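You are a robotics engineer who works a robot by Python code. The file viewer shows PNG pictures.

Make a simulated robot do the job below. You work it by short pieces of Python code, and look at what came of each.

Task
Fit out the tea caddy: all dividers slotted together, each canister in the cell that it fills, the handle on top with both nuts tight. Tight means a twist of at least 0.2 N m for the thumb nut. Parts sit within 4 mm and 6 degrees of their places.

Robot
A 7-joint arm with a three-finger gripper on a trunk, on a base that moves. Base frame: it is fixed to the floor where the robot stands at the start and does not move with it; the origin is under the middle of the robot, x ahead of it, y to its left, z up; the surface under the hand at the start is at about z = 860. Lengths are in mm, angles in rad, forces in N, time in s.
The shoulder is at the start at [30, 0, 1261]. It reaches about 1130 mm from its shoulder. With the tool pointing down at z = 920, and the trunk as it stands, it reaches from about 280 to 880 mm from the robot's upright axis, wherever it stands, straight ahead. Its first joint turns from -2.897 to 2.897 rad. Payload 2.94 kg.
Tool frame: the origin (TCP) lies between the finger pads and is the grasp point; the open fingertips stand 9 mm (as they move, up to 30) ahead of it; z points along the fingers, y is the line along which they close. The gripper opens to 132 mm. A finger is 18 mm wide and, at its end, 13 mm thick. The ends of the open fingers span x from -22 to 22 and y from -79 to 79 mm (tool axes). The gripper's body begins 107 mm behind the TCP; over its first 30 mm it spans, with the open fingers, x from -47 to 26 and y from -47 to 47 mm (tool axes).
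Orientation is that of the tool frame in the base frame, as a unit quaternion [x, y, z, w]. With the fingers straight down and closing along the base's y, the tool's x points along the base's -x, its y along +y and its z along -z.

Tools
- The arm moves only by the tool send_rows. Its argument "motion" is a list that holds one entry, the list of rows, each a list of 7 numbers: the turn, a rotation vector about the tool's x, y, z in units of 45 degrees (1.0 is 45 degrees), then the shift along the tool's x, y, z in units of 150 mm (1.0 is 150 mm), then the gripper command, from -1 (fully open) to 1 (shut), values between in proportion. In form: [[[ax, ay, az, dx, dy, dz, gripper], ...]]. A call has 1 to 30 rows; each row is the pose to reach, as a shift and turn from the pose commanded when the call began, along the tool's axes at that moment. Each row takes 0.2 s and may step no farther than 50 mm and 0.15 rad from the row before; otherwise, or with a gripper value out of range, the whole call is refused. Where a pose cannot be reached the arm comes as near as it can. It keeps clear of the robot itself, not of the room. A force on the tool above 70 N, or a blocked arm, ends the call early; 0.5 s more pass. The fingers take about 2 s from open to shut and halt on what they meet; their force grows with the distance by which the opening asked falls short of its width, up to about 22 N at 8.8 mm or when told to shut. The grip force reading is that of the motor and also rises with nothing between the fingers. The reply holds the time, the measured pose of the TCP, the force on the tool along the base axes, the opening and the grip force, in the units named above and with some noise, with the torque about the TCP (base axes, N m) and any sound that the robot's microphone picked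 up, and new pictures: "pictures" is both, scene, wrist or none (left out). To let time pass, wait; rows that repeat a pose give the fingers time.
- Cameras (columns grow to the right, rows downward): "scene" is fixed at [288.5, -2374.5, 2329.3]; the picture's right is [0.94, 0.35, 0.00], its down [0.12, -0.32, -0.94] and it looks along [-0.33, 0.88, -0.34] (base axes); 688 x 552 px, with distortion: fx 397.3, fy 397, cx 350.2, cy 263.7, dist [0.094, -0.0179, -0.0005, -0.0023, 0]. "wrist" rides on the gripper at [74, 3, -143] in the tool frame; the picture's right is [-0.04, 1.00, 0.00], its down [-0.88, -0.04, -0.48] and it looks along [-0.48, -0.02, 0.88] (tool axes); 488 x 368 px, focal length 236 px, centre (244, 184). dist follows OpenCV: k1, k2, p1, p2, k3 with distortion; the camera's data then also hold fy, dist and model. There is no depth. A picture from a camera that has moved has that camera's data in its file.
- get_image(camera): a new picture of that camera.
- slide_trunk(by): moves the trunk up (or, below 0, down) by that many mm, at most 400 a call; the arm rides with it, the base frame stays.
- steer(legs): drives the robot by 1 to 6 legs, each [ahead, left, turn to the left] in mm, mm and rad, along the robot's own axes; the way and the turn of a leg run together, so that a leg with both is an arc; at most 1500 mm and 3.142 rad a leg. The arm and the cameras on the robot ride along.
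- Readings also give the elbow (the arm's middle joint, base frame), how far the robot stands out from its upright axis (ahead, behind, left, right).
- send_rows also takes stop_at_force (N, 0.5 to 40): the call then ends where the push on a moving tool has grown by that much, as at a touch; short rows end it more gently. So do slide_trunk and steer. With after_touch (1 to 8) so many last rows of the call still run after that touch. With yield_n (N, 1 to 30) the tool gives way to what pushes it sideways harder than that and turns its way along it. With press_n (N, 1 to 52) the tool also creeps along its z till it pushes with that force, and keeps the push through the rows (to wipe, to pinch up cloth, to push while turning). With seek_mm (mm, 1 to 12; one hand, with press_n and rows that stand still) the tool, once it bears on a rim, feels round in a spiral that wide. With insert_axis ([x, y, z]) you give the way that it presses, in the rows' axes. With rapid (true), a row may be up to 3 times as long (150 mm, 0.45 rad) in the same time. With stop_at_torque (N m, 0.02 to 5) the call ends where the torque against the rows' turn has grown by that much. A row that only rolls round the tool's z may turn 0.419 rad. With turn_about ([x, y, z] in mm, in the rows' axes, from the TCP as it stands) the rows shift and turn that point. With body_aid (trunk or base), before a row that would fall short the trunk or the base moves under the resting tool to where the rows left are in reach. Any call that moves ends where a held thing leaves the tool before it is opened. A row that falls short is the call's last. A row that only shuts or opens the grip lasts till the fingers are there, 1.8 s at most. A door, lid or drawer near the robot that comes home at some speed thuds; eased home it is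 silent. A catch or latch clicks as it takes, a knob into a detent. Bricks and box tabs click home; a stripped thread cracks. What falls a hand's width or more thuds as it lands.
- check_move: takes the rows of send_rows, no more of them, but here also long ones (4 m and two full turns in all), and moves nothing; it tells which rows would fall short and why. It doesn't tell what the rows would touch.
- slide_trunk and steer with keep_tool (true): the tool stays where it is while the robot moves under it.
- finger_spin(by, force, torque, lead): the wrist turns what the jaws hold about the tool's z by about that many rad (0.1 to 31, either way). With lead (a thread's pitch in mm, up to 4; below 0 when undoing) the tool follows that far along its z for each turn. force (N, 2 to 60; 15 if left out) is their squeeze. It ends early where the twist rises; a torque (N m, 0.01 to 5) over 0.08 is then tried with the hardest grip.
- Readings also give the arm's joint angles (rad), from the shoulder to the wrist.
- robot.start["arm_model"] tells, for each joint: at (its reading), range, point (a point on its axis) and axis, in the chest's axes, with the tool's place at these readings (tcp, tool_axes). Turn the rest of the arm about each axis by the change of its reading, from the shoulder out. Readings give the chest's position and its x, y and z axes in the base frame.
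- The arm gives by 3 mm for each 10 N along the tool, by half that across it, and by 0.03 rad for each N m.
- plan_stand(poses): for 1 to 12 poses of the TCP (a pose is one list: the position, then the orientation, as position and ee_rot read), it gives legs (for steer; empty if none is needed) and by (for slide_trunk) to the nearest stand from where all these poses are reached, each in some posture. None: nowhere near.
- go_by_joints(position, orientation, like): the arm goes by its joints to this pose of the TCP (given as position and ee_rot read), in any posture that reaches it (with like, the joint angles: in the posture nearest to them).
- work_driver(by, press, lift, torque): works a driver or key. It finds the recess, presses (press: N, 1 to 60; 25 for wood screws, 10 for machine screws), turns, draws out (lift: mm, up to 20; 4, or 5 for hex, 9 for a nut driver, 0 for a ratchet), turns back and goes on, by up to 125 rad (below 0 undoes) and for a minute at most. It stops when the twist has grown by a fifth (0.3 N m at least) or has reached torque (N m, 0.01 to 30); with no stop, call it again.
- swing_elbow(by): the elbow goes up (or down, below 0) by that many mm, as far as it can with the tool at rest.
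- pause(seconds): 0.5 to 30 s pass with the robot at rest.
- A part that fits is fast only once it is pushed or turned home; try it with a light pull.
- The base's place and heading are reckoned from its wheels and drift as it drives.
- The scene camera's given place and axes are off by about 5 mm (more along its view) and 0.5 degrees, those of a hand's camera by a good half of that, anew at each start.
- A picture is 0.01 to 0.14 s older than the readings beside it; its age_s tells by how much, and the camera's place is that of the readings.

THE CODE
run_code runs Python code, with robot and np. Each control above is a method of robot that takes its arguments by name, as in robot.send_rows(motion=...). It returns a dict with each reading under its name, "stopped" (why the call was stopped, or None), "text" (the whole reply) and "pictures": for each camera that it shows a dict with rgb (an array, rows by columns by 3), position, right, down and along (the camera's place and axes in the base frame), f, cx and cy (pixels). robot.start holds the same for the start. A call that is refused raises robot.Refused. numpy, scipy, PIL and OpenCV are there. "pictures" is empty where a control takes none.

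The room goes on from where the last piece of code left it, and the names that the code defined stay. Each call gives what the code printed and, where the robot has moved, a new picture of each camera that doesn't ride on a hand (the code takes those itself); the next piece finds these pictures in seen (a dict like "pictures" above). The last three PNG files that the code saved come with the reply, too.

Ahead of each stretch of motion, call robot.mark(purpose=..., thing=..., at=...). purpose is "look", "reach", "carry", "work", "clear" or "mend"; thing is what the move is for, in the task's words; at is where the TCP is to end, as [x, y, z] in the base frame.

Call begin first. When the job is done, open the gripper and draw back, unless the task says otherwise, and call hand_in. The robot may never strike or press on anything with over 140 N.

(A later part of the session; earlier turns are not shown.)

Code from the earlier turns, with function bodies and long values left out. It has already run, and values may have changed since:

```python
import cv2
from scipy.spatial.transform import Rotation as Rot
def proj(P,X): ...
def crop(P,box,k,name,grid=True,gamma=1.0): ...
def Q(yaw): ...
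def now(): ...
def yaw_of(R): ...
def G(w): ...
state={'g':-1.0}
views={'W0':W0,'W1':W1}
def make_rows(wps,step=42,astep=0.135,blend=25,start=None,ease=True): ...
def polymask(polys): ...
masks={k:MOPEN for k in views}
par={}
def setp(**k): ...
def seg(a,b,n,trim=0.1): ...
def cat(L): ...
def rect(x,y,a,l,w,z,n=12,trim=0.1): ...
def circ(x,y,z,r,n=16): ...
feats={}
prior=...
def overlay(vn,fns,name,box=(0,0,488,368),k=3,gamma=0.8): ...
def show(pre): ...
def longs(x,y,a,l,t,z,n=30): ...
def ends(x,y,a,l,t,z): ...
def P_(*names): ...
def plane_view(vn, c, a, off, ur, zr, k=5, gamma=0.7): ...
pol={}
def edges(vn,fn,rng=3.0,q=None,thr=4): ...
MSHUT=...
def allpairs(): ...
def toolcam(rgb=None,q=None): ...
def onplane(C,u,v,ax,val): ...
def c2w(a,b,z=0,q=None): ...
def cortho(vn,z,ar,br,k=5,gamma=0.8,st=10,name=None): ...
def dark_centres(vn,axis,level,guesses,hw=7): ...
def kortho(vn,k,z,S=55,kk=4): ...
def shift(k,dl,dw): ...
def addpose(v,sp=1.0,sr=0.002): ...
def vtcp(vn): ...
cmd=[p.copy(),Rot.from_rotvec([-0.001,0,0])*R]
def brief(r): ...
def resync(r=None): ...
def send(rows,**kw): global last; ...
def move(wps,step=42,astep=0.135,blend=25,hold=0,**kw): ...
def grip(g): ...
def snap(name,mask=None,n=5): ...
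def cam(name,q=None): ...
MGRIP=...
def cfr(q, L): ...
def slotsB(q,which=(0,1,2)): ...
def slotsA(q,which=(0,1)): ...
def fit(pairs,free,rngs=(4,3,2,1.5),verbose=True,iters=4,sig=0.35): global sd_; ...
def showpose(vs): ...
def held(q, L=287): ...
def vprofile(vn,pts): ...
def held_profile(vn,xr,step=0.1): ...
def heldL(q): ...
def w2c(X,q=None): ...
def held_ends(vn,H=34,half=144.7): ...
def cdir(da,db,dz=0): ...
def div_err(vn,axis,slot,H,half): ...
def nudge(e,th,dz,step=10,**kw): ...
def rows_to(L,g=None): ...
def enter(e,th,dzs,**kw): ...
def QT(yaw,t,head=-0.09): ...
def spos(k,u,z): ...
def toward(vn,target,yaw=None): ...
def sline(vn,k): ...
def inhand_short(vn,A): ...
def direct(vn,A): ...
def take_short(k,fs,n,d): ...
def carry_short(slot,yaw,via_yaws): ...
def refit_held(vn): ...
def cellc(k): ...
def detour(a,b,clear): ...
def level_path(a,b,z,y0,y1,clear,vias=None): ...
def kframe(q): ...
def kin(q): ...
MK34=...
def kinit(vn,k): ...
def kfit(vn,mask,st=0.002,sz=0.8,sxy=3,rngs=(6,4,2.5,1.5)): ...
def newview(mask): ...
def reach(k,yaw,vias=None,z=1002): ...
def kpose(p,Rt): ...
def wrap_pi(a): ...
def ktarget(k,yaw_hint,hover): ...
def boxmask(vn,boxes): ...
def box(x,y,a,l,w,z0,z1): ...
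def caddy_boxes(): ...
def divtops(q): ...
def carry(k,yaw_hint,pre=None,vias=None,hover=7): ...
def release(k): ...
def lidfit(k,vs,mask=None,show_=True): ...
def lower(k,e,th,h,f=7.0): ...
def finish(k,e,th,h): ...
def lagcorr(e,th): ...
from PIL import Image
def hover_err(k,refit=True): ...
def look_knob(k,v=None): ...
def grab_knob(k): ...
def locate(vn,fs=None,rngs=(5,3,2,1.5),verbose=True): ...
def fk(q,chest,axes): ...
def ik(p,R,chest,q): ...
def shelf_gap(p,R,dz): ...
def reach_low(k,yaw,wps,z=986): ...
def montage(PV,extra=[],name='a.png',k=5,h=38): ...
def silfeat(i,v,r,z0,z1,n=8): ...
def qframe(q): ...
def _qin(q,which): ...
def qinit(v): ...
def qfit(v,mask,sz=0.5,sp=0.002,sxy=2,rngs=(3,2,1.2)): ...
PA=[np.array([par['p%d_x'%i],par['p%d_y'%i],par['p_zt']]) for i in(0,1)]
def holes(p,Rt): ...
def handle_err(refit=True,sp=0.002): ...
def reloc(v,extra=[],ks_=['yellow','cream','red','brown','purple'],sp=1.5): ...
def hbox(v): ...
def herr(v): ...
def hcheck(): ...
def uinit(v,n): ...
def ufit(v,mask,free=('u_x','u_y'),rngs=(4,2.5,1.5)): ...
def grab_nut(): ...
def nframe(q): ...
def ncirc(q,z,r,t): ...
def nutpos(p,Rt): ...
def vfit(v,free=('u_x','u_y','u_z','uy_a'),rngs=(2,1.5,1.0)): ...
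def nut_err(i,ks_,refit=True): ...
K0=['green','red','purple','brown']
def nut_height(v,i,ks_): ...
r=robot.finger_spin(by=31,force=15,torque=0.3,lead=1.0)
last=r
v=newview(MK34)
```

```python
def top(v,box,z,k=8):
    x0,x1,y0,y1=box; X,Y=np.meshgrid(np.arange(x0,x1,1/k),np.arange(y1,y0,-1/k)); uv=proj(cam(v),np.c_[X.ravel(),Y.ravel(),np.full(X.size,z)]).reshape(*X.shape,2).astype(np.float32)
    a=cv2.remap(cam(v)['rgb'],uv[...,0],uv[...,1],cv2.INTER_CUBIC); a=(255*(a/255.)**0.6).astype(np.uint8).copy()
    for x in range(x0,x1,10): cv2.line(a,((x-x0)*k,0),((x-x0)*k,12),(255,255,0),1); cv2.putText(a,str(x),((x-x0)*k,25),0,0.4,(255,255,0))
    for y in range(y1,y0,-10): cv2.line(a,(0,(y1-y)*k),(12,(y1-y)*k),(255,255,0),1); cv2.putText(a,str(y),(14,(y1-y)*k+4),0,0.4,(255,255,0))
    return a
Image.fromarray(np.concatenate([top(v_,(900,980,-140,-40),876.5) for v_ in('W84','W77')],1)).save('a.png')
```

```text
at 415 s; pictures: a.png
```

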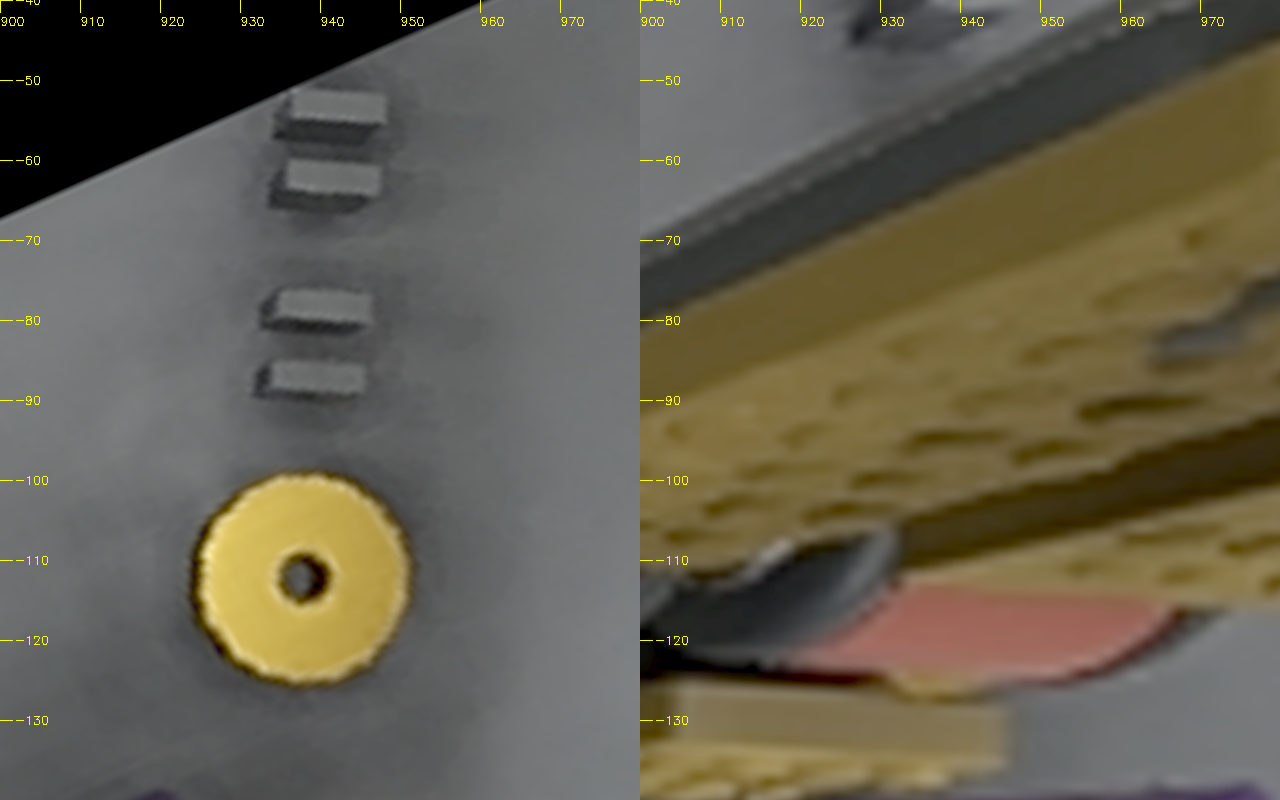

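```python
y=yaw_of(cmd[1]); print(y); p=cmd[0].copy(); yn=-1.85; T=np.array([par['n2_x'],par['n2_y'],904])-[2.2,1.2,0]
print([shelf_gap(q_,Q(0),0)[0] for q_ in([800,-240,990],[870,-176,960],[937,-112,930])])
robot.mark(purpose='reach',thing='second thumb nut',at=[938,-112,898])
move([([p[0],p[1],1074],y),([680,-355,1070],y-0.15,G(42)),([800,-240,990],y-0.5),([T[0]-4,T[1]-4,932],yn),([T[0],T[1],920],yn),(T,yn)],step=42,astep=0.14,blend=12)
state['yaw']=yn
v=newview(MK34); setp(u_r=12.7,u_h=3.3); 
for k in('u_x','u_y','u_z'): prior.pop(k,None)
uinit(v,'n2'); print(par['u_x'],par['u_y']); ufit(v,MK34&MSHUT,('u_x','u_y','u_r','u_h')); overlay('T:'+v,['uT','uH'],'a.png')
```

```text
-1.0538375621827754
[122, 106, 111]
t 417.5 tcp [ 935.4 -111.8  905.3] -cmd [0.  1.6 1.3] yaw -1.8464 zax [ 0.0022 -0.0036] rot-cmd [-0.0036 -0.0022  0.0036] F [-0.4, 0.8, -0.4] T [-0.03, -0.01, 0.02] w 42.4 gf 0.0 stopped None
0.7462593172387272 2.462255561664207
nut in tool: x 1.63 y 1.78 z 27.51 r 12.76 h 3.09 | n 48 res 0.09
at 418 s; pictures: scene, a.png
```

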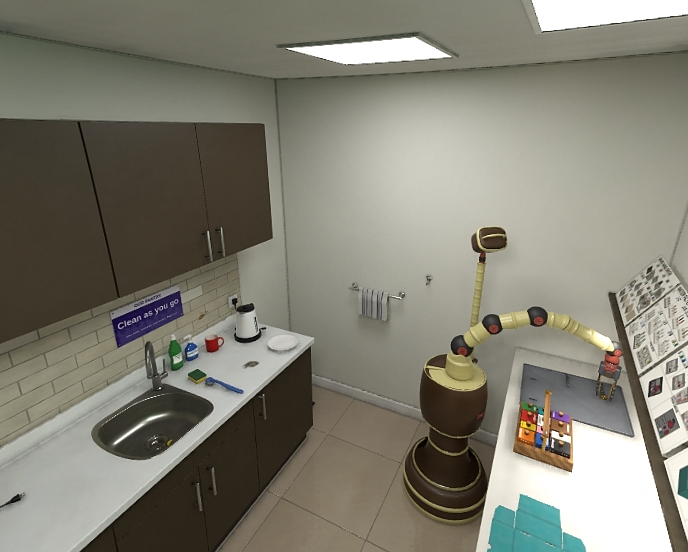

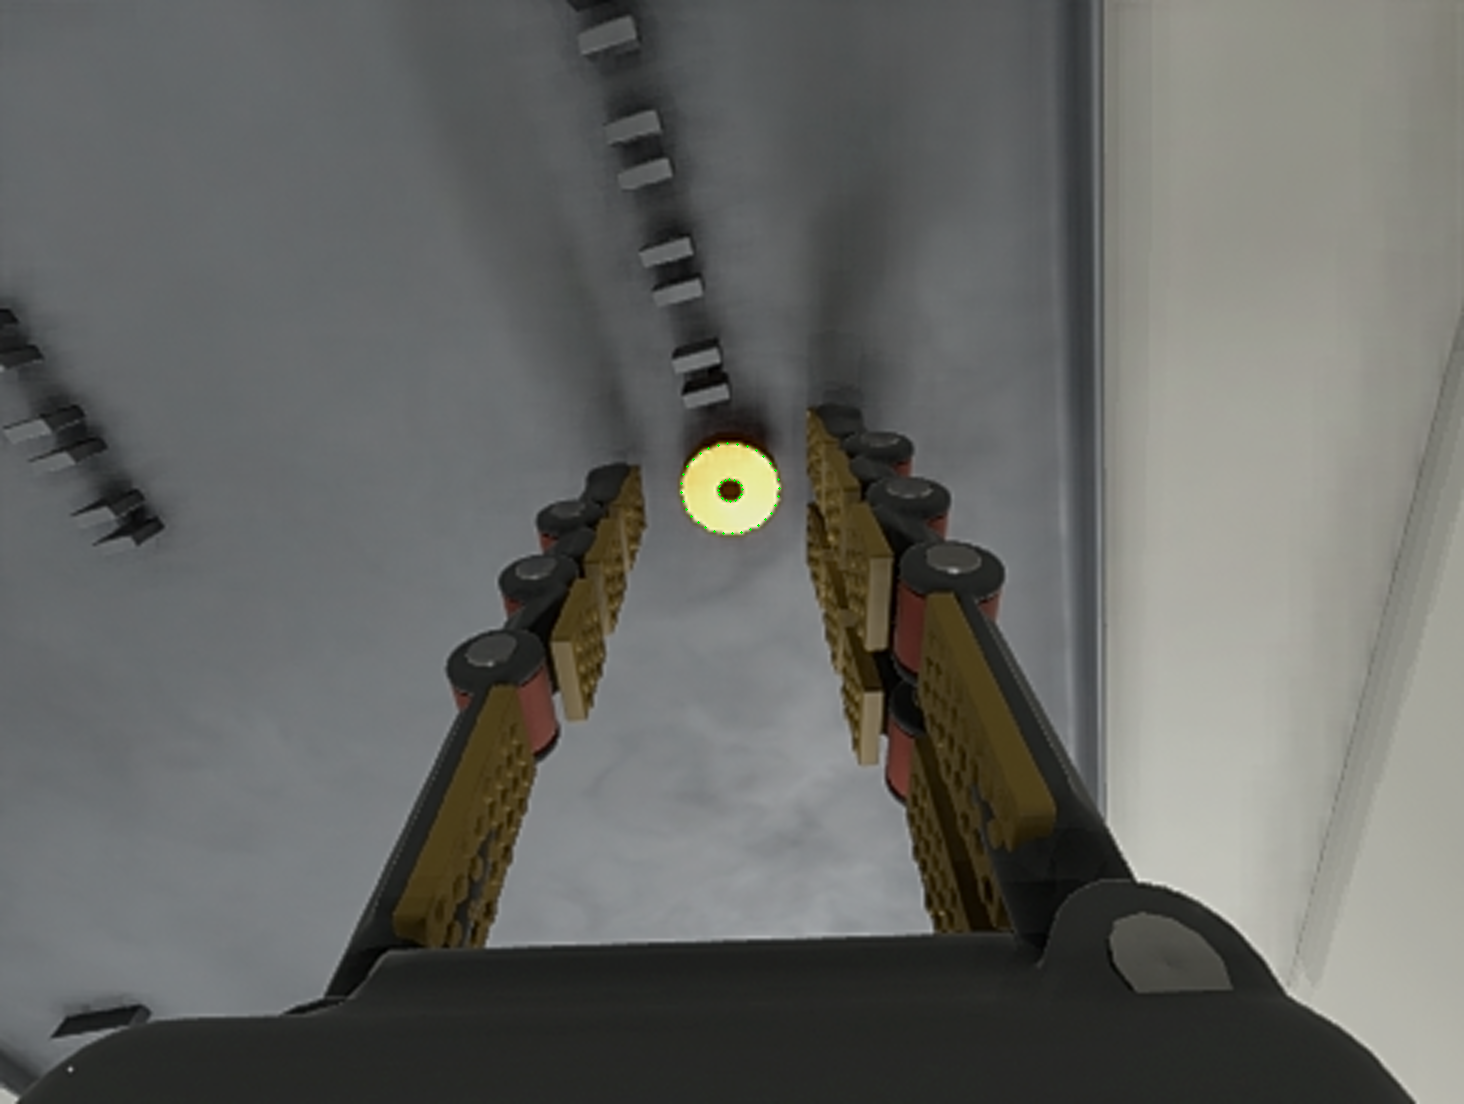

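```python
par['u_x']-=0.3; par['u_z']+=0.3
v=grab_nut(); ux0=par['u_x']; uz0=par['u_z']
if 22.5<last['gripper_width']<26:
    setp(uy_a=0,ux_a=0); yn=-1.67
    Rn=Rot.from_rotvec([0.004,-0.001,0])*Q(yn); T=PA[1]-nutpos(np.zeros(3),Q(yn))+[0,0,8]; print(T)
    robot.mark(purpose='carry',thing='second thumb nut',at=[round(T[0]),round(T[1]),round(T[2]-19)])
    T=T-[0.5,1.5,0]; p=cmd[0].copy(); R0=cmd[1]; y=state['yaw']
    pre=rows_to([(p+[0,0,z],R0) for z in(3,10)])
    rows=make_rows([(p+[0,0,32],y),([810,-320,990],y+0.08),([700,-540,1085],Rn),([T[0],T[1],1085],Rn),(T,Rn)],40,0.135,14,start=(p+[0,0,10],R0))
    for r_ in rows: r_[3:6]=list(map(float,np.array(r_[3:6])+pre[-1][3:6]))
    print(len(rows)); send(pre+rows); state['yaw']=yn
    K1=['yellow','cream','orange','black','red','brown']
    v=newview(MSHUT); crop(views[v],(0,0,488,368),3,'a.png'); overlay('T:'+v,['vT','vH','vB'],'c.png',(215,135,275,195),12,gamma=0.7)
```

```text
shift [1.3 1.3 7. ]
t 419.6 tcp [ 936.7 -112.5  897.2] -cmd [-0.3  0.1  0.2] yaw -1.8469 zax [ 0.0003 -0.0048] rot-cmd [-0.0048 -0.0003  0.0031] F [0.4, -1.3, -0.4] T [0.01, -0.01, 0.0] w 24.3 gf 22.6 stopped None
    ['mean force: [0.02, 0.17, -0.15]']
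nut in tool: x 0.14 y 0.64 z 19.77 r 12.76 h 3.09 | n 48 res 0.11
[ 597.55580778 -709.06206758 1067.34324279]
20
t 425.2 tcp [ 596.4 -711.2 1068. ] -cmd [-0.6 -0.6  0.7] yaw -1.6706 zax [0.0018 0.0031] rot-cmd [-0.0009 -0.0008 -0.0006] F [0.2, 0.3, -0.3] T [-0.01, -0.01, 0.01] w 24.3 gf 21.7 stopped None
at 425 s; pictures: scene, b.png, a.png, c.png
```

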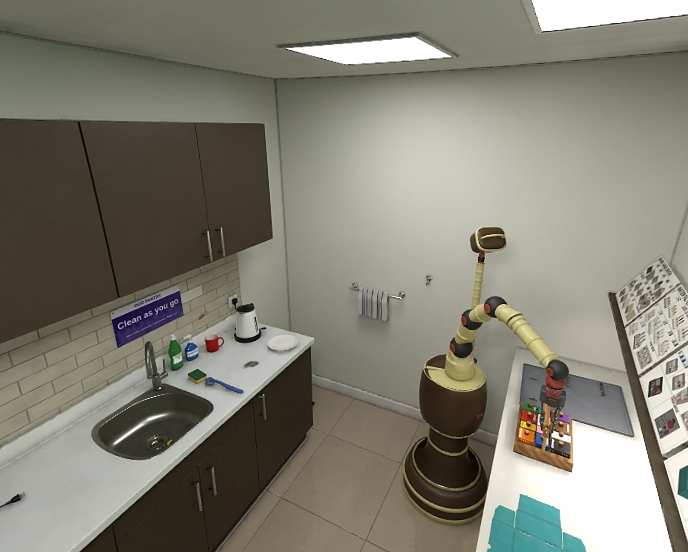

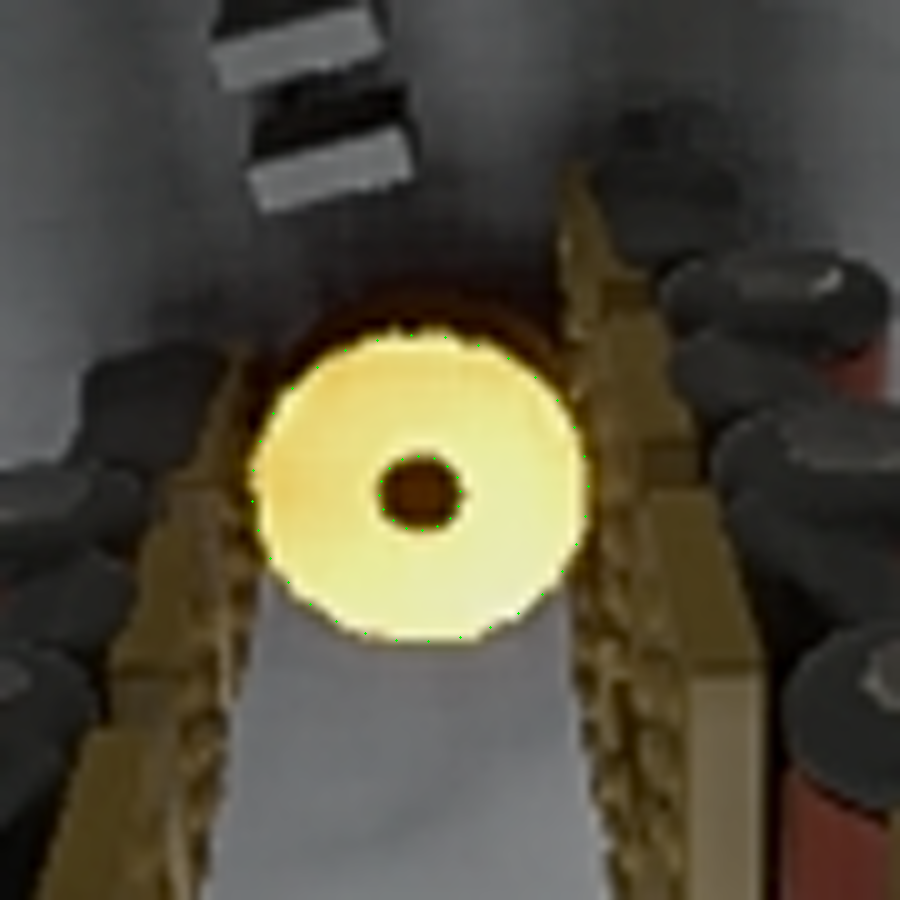

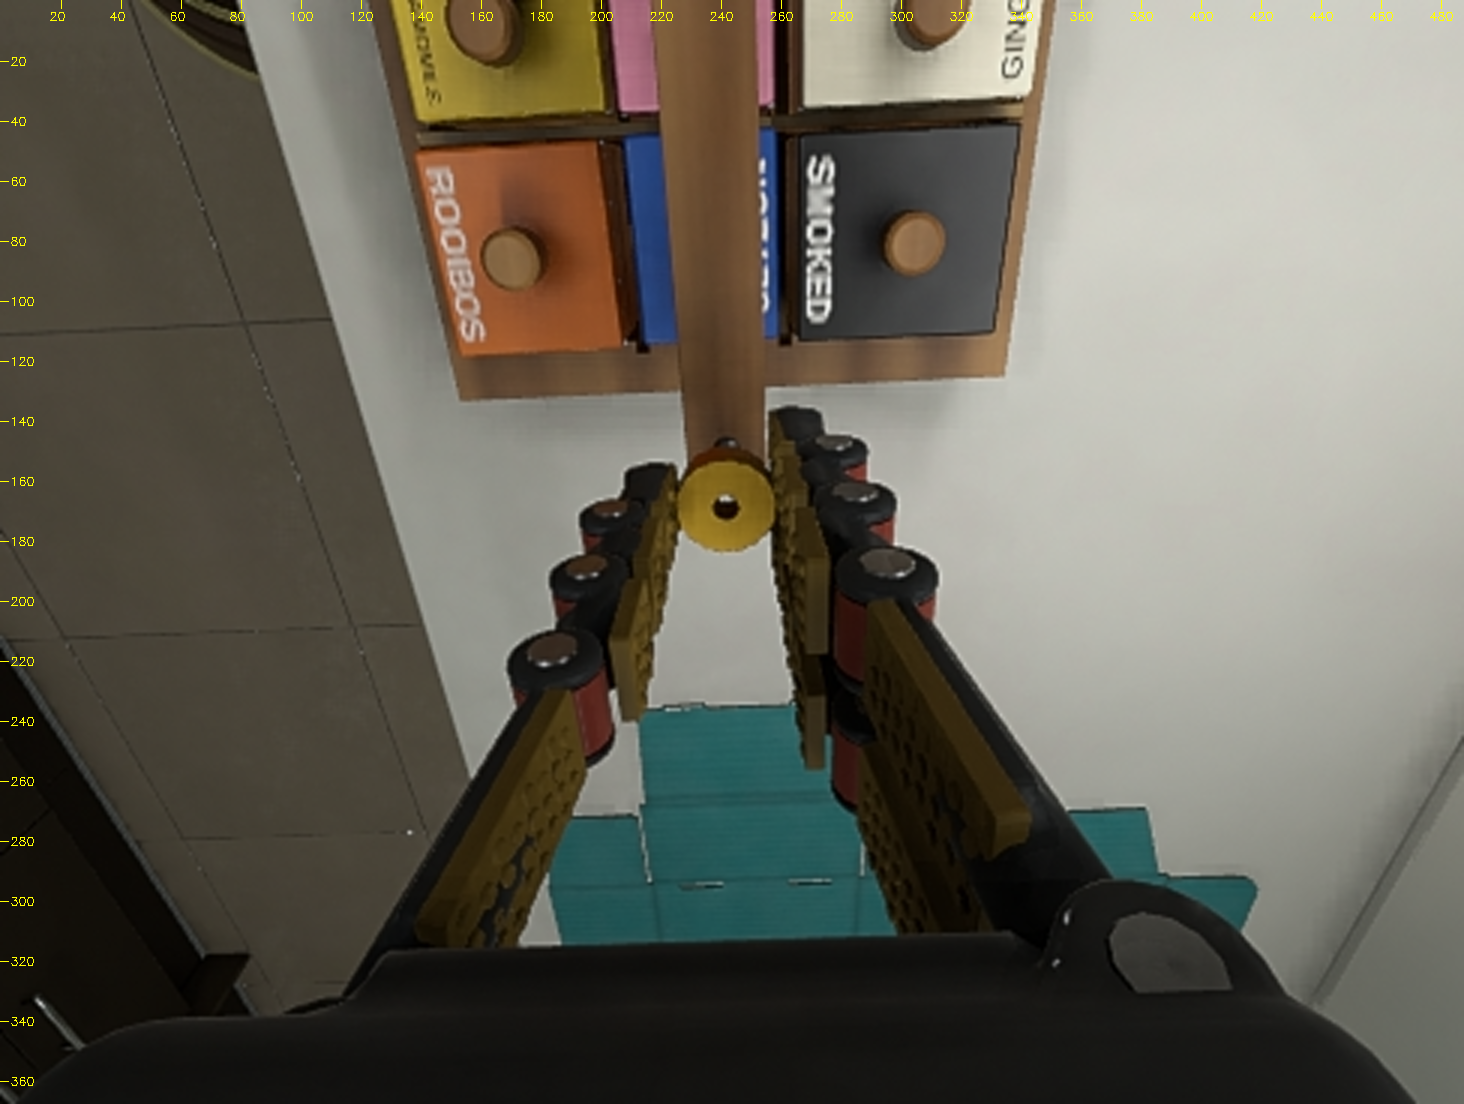

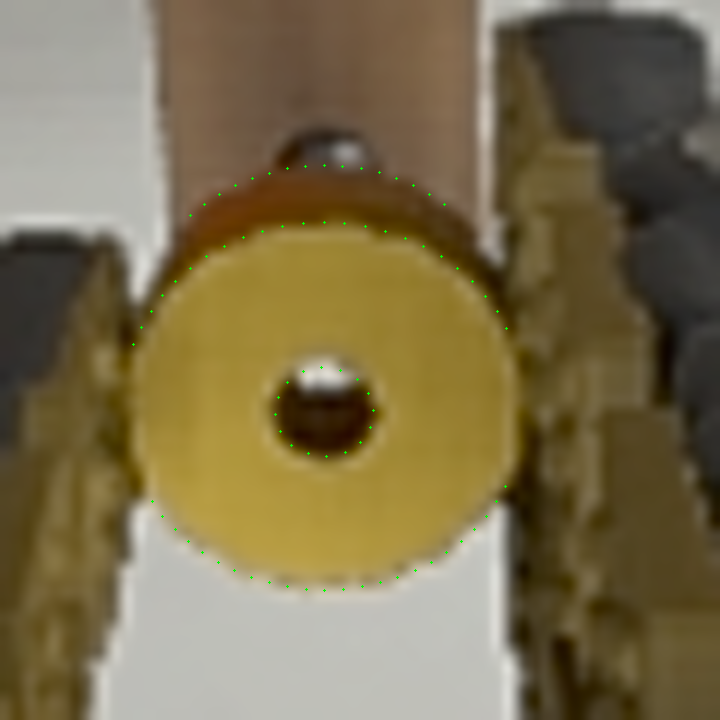

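```python
K1=['yellow','cream','orange','black']
E,v=nut_err(1,K1,refit=False); showpose([v])
overlay(v,['cout',circ(*PA[1][:2],1012,3.0,16)[0],circ(*PA[1][:2],1027.5,2.0,12)[0]],'b.png',(215,125,275,185),12,gamma=0.7)
```

```text
W111 stud - nut [ 1.01  2.42 -8.99] stud - axis [1.65 2.57] tcp z 1068.33 tcp-cmd [-0.8 -0.9  1. ] zax [ 0.0021  0.0032 -1.    ]
W111 [ 0.7 -0.   0.1] [ 0.0001 -0.0003 -0.0006]
at 425 s; pictures: a.png, b.png
```

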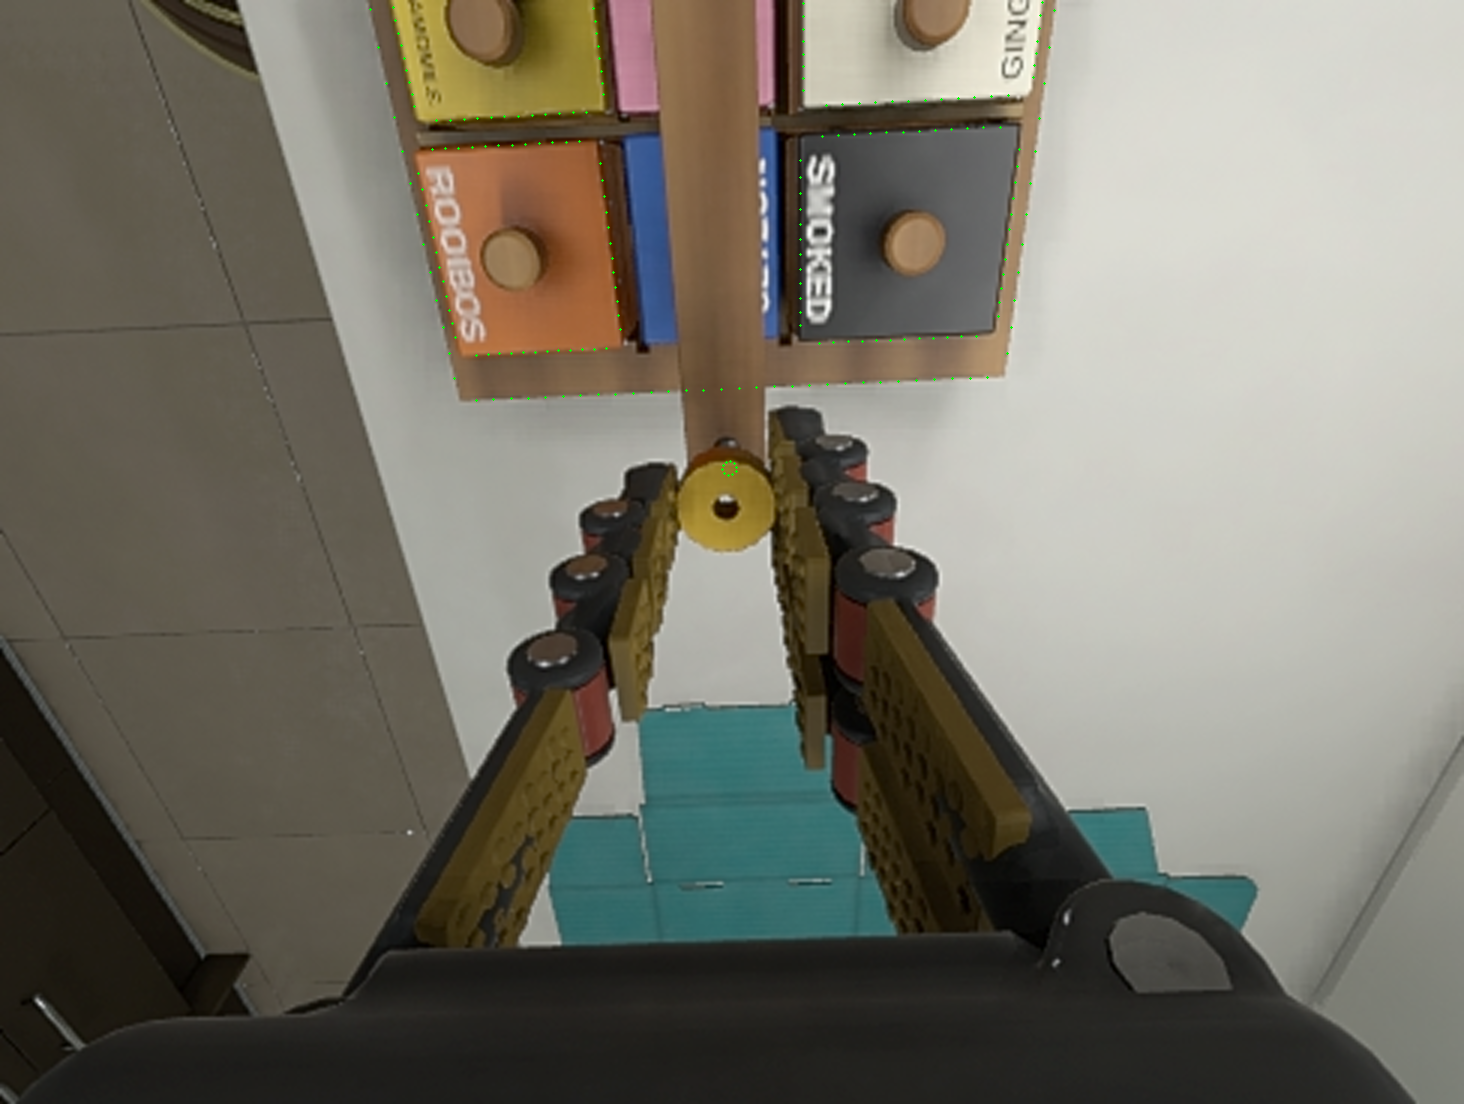

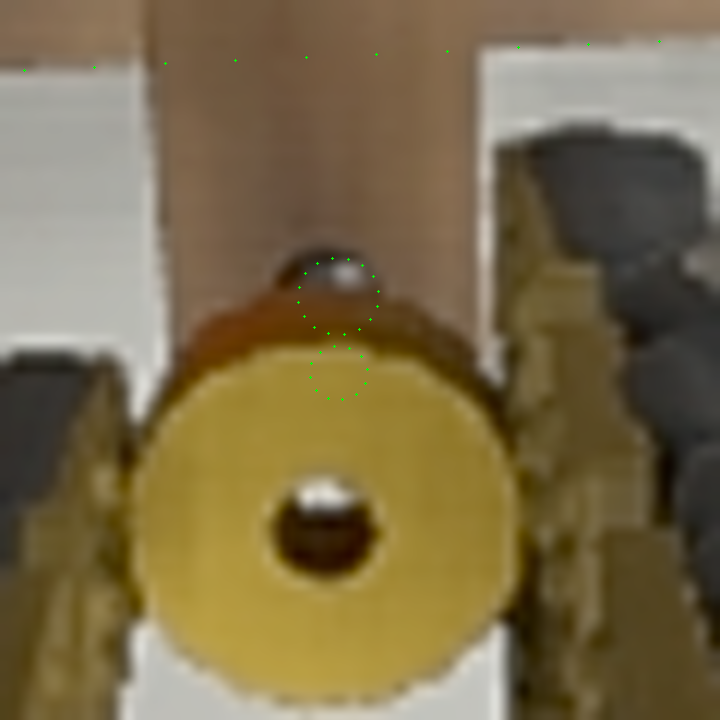

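```python
r=enter((0.9,2.1),0.0,[3.5,7.0])
E,v=nut_err(1,K1,refit=False)
if np.hypot(E[0],E[1])<1.6:
    D=-E[2]
    r=enter((0.8*E[0],0.8*E[1]),0.0,list(np.r_[0.8,D+0.5,D+2,D+4,D+6.5,D+np.arange(8,13.1,1.0)]),stop_at_force=4)
    E,v=nut_err(1,K1)
```

```text
t 426.0 tcp [ 598.9 -708.8 1060.5] -cmd [ 0.7 -0.2  0.1] yaw -1.6712 zax [0.0027 0.0039] rot-cmd [-0.0001 -0.0017 -0.0012] F [-0.1, 0.6, 0.7] T [0.01, -0.01, -0.02] w 24.3 gf 21.5 stopped None
W112 stud - nut [-0.28 -0.07 -0.91] stud - axis [0.36 0.09] tcp z 1060.25 tcp-cmd [-0.4 -0.6 -0.1] zax [ 0.0021  0.0042 -1.    ]
t 429.0 tcp [ 598.4 -708.2 1049.3] -cmd [0.4 0.4 2.9] yaw -1.6710 zax [-0.0003  0.0056] rot-cmd [ 0.0016  0.0013 -0.001 ] F [-1.2, 1.4, 0.2] T [0.03, 0.11, 0.03] w 24.3 gf 22.2 stopped stopped in row 11: the force on the tool changed by as much as was asked; the commanded pose now lies on the row's line, as far along as the tool got
    ["stopped in row 11: the force on the tool changed by as much as was asked; the commanded pose now lies on the row's line, as far along as the tool got"]
nut in tool {'u_x': -0.042, 'u_y': 0.673, 'u_z': 21.28, 'uy_a': 0.064} res 0.37
W113 stud - nut [ 0.06 -0.33 11.92] stud - axis [0.72 0.44] tcp z 1048.90 tcp-cmd [-0.9 -1.2 -0.4] zax [-4.0e-04  5.4e-03 -1.0e+00]
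at 429 s; pictures: scene, a.png, b.png
```

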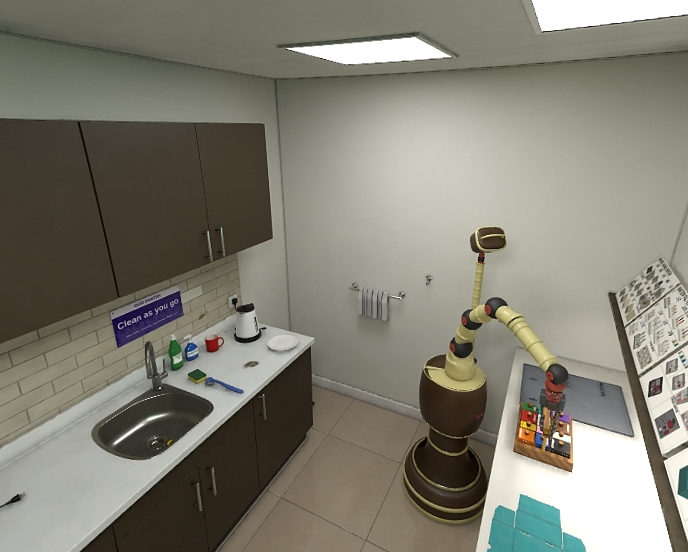

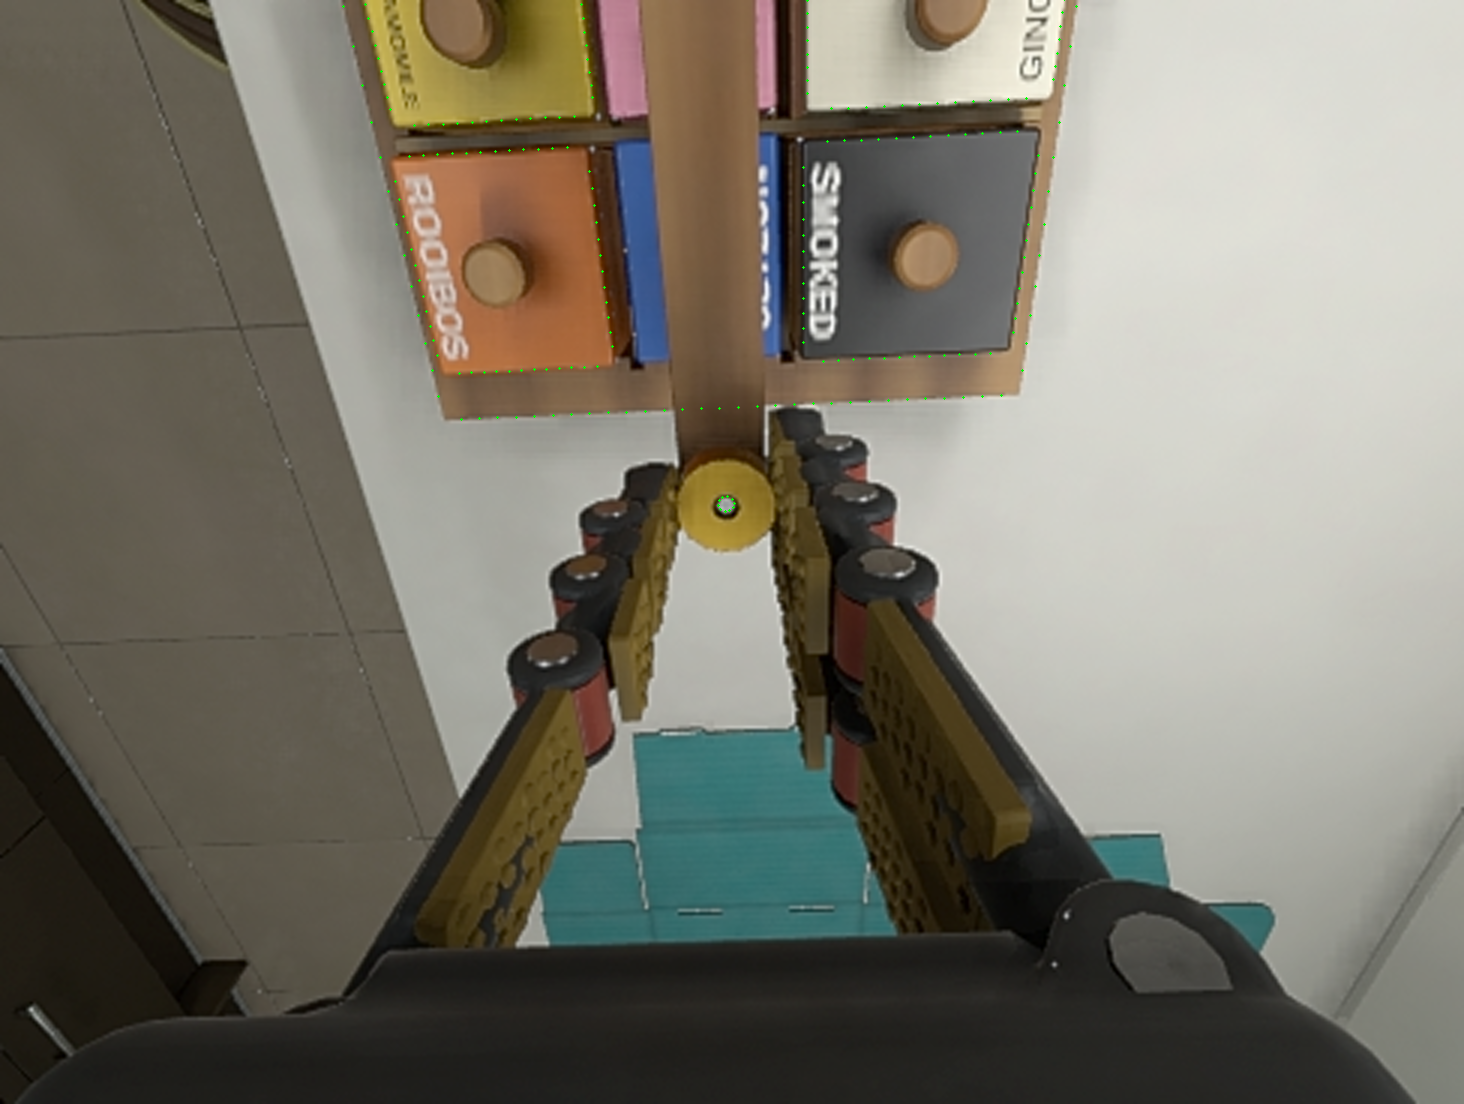

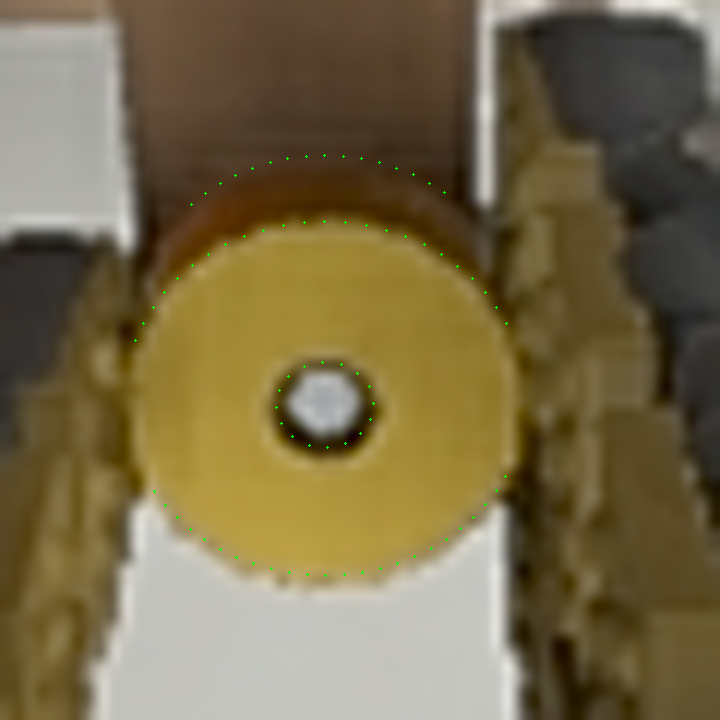

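```python
robot.mark(purpose='work',thing='second thumb nut',at=[598,-709,1045])
setp(u_r=12.6)
r=robot.finger_spin(by=31,force=15,torque=0.3,lead=1.0); print(r['text'],r['stopped']); last=r; resync(r)
v=newview(MK34); nut_height(v,1,K1)
```

```text
clock: 496.8
position: [599.3, -707.2, 1047.8]
ee_rot: [0.99, -0.139, 0.002, 0.003]
ft_force: [0.7, 0.6, 0.3]
mean force: [-0.01, 0.04, -0.14]
ft_torque: [-0.02, -0.01, -0.01]
gripper_width: 36.3
grasp_force: 0.1
joint angles: [0.325, 0.305, 0.361, 1.299, 0.002, 1.166, 2.557]
elbow: [334.8, -400.1, 1443.1]
trunk travel left (down, up): [-141.0, 399.0]
robot x, y, heading: [152.6, -205.1, -0.536]
stands out: [734.0, 298.0, 271.0, 270.0]
chest position: [158.9, -208.3, 1076.2]
chest axes: [[0.858, -0.5136, -0.0049], [0.5136, 0.858, 0.0006], [0.0039, -0.003, 1.0]]
fingers rolled: 20.595
strokes: 8 None
W114 [ 0.2  0.8 -2.5] [ 0.001   0.0004 -0.0009]
stud tip in tool [ 0.72  1.08 18.34] tcp z 1045.8
tip seen at 1.73 0.11; stud stands 1.40 over the nut; nut top z 1026.1
at 497 s; pictures: scene, b.png, a.png
```

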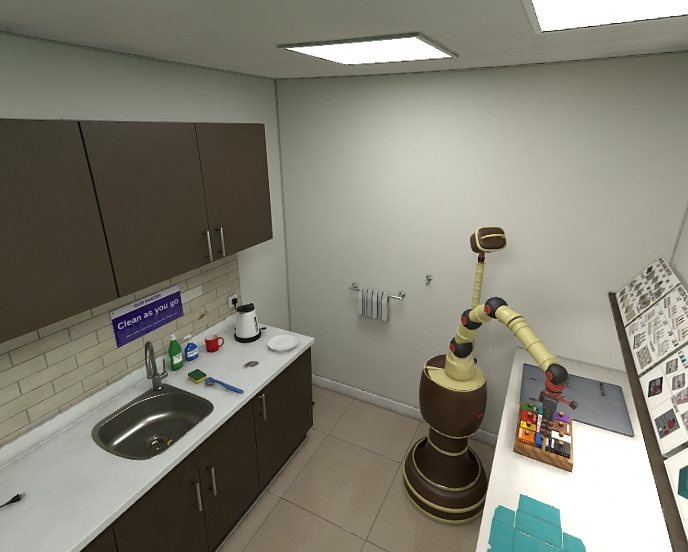

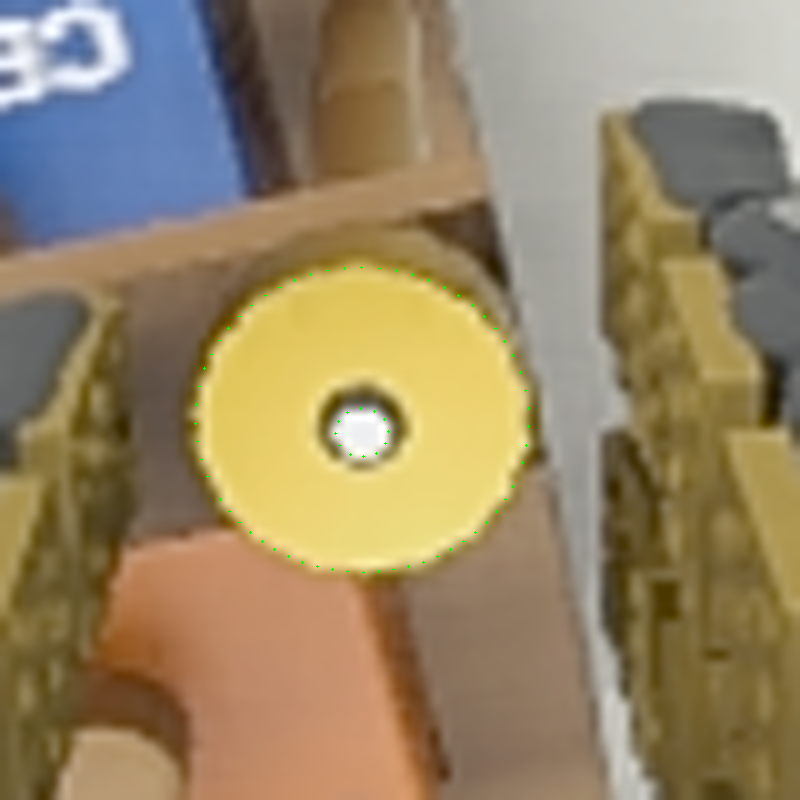

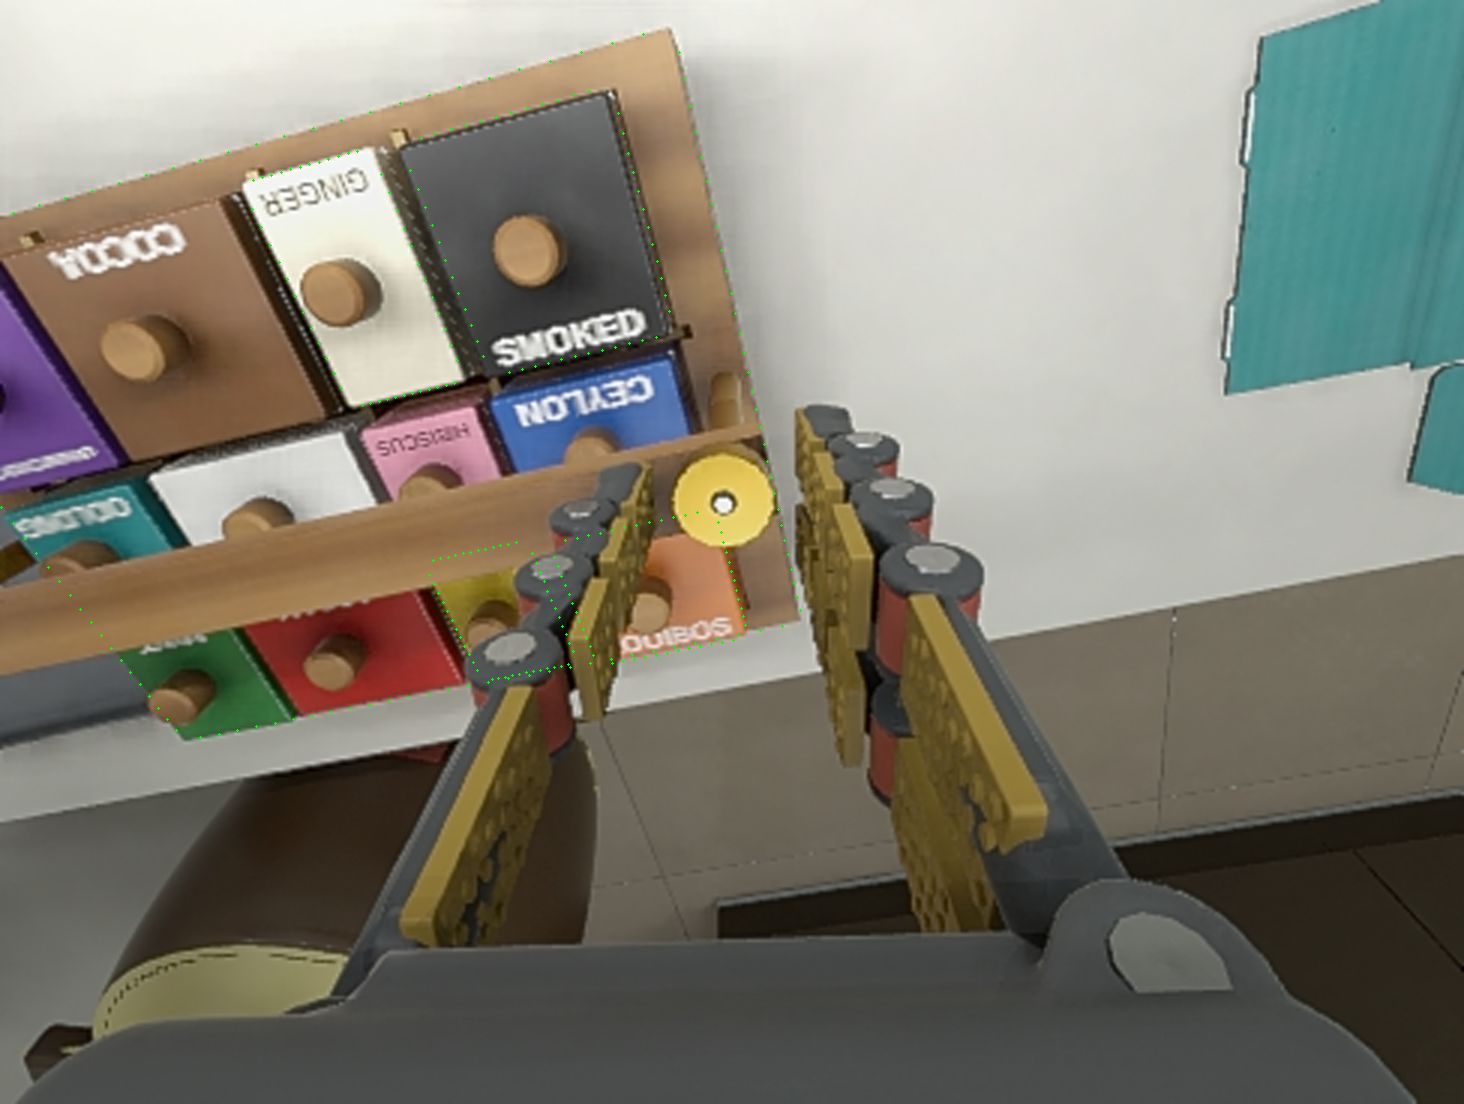

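```python
r=robot.finger_spin(by=15,force=15,torque=0.3,lead=1.0); print(r['text'],r['stopped']); last=r; resync(r)
v=newview(MK34); nut_height(v,1,K1)
```

```text
clock: 530.5
position: [599.1, -708.2, 1047.4]
ee_rot: [0.942, 0.334, 0.0, 0.007]
ft_force: [0.1, 0.1, 0.3]
mean force: [-0.29, 0.4, -0.21]
ft_torque: [-0.02, -0.02, 0.0]
gripper_width: 37.1
grasp_force: 0.0
joint angles: [0.321, 0.3, 0.365, 1.304, -0.005, 1.157, 1.6]
elbow: [333.1, -403.3, 1440.9]
trunk travel left (down, up): [-141.0, 399.0]
robot x, y, heading: [152.6, -205.1, -0.536]
stands out: [694.0, 298.0, 271.0, 270.0]
chest position: [158.9, -208.2, 1076.2]
chest axes: [[0.858, -0.5136, -0.0049], [0.5136, 0.858, 0.0006], [0.0039, -0.003, 1.0]]
fingers rolled: 4.992
strokes: 4
stopped: it turns too hard, or the strokes slip, at about 0.24 N m it turns too hard, or the strokes slip, at about 0.24 N m
W115 [ 1.1 -0.2  0.1] [ 0.0018  0.0017 -0.0004]
stud tip in tool [ 1.01  0.45 18.85] tcp z 1046.3
tip seen at 1.24 1.00; stud stands 4.29 over the nut; nut top z 1023.2
at 531 s; pictures: scene, b.png, a.png
```

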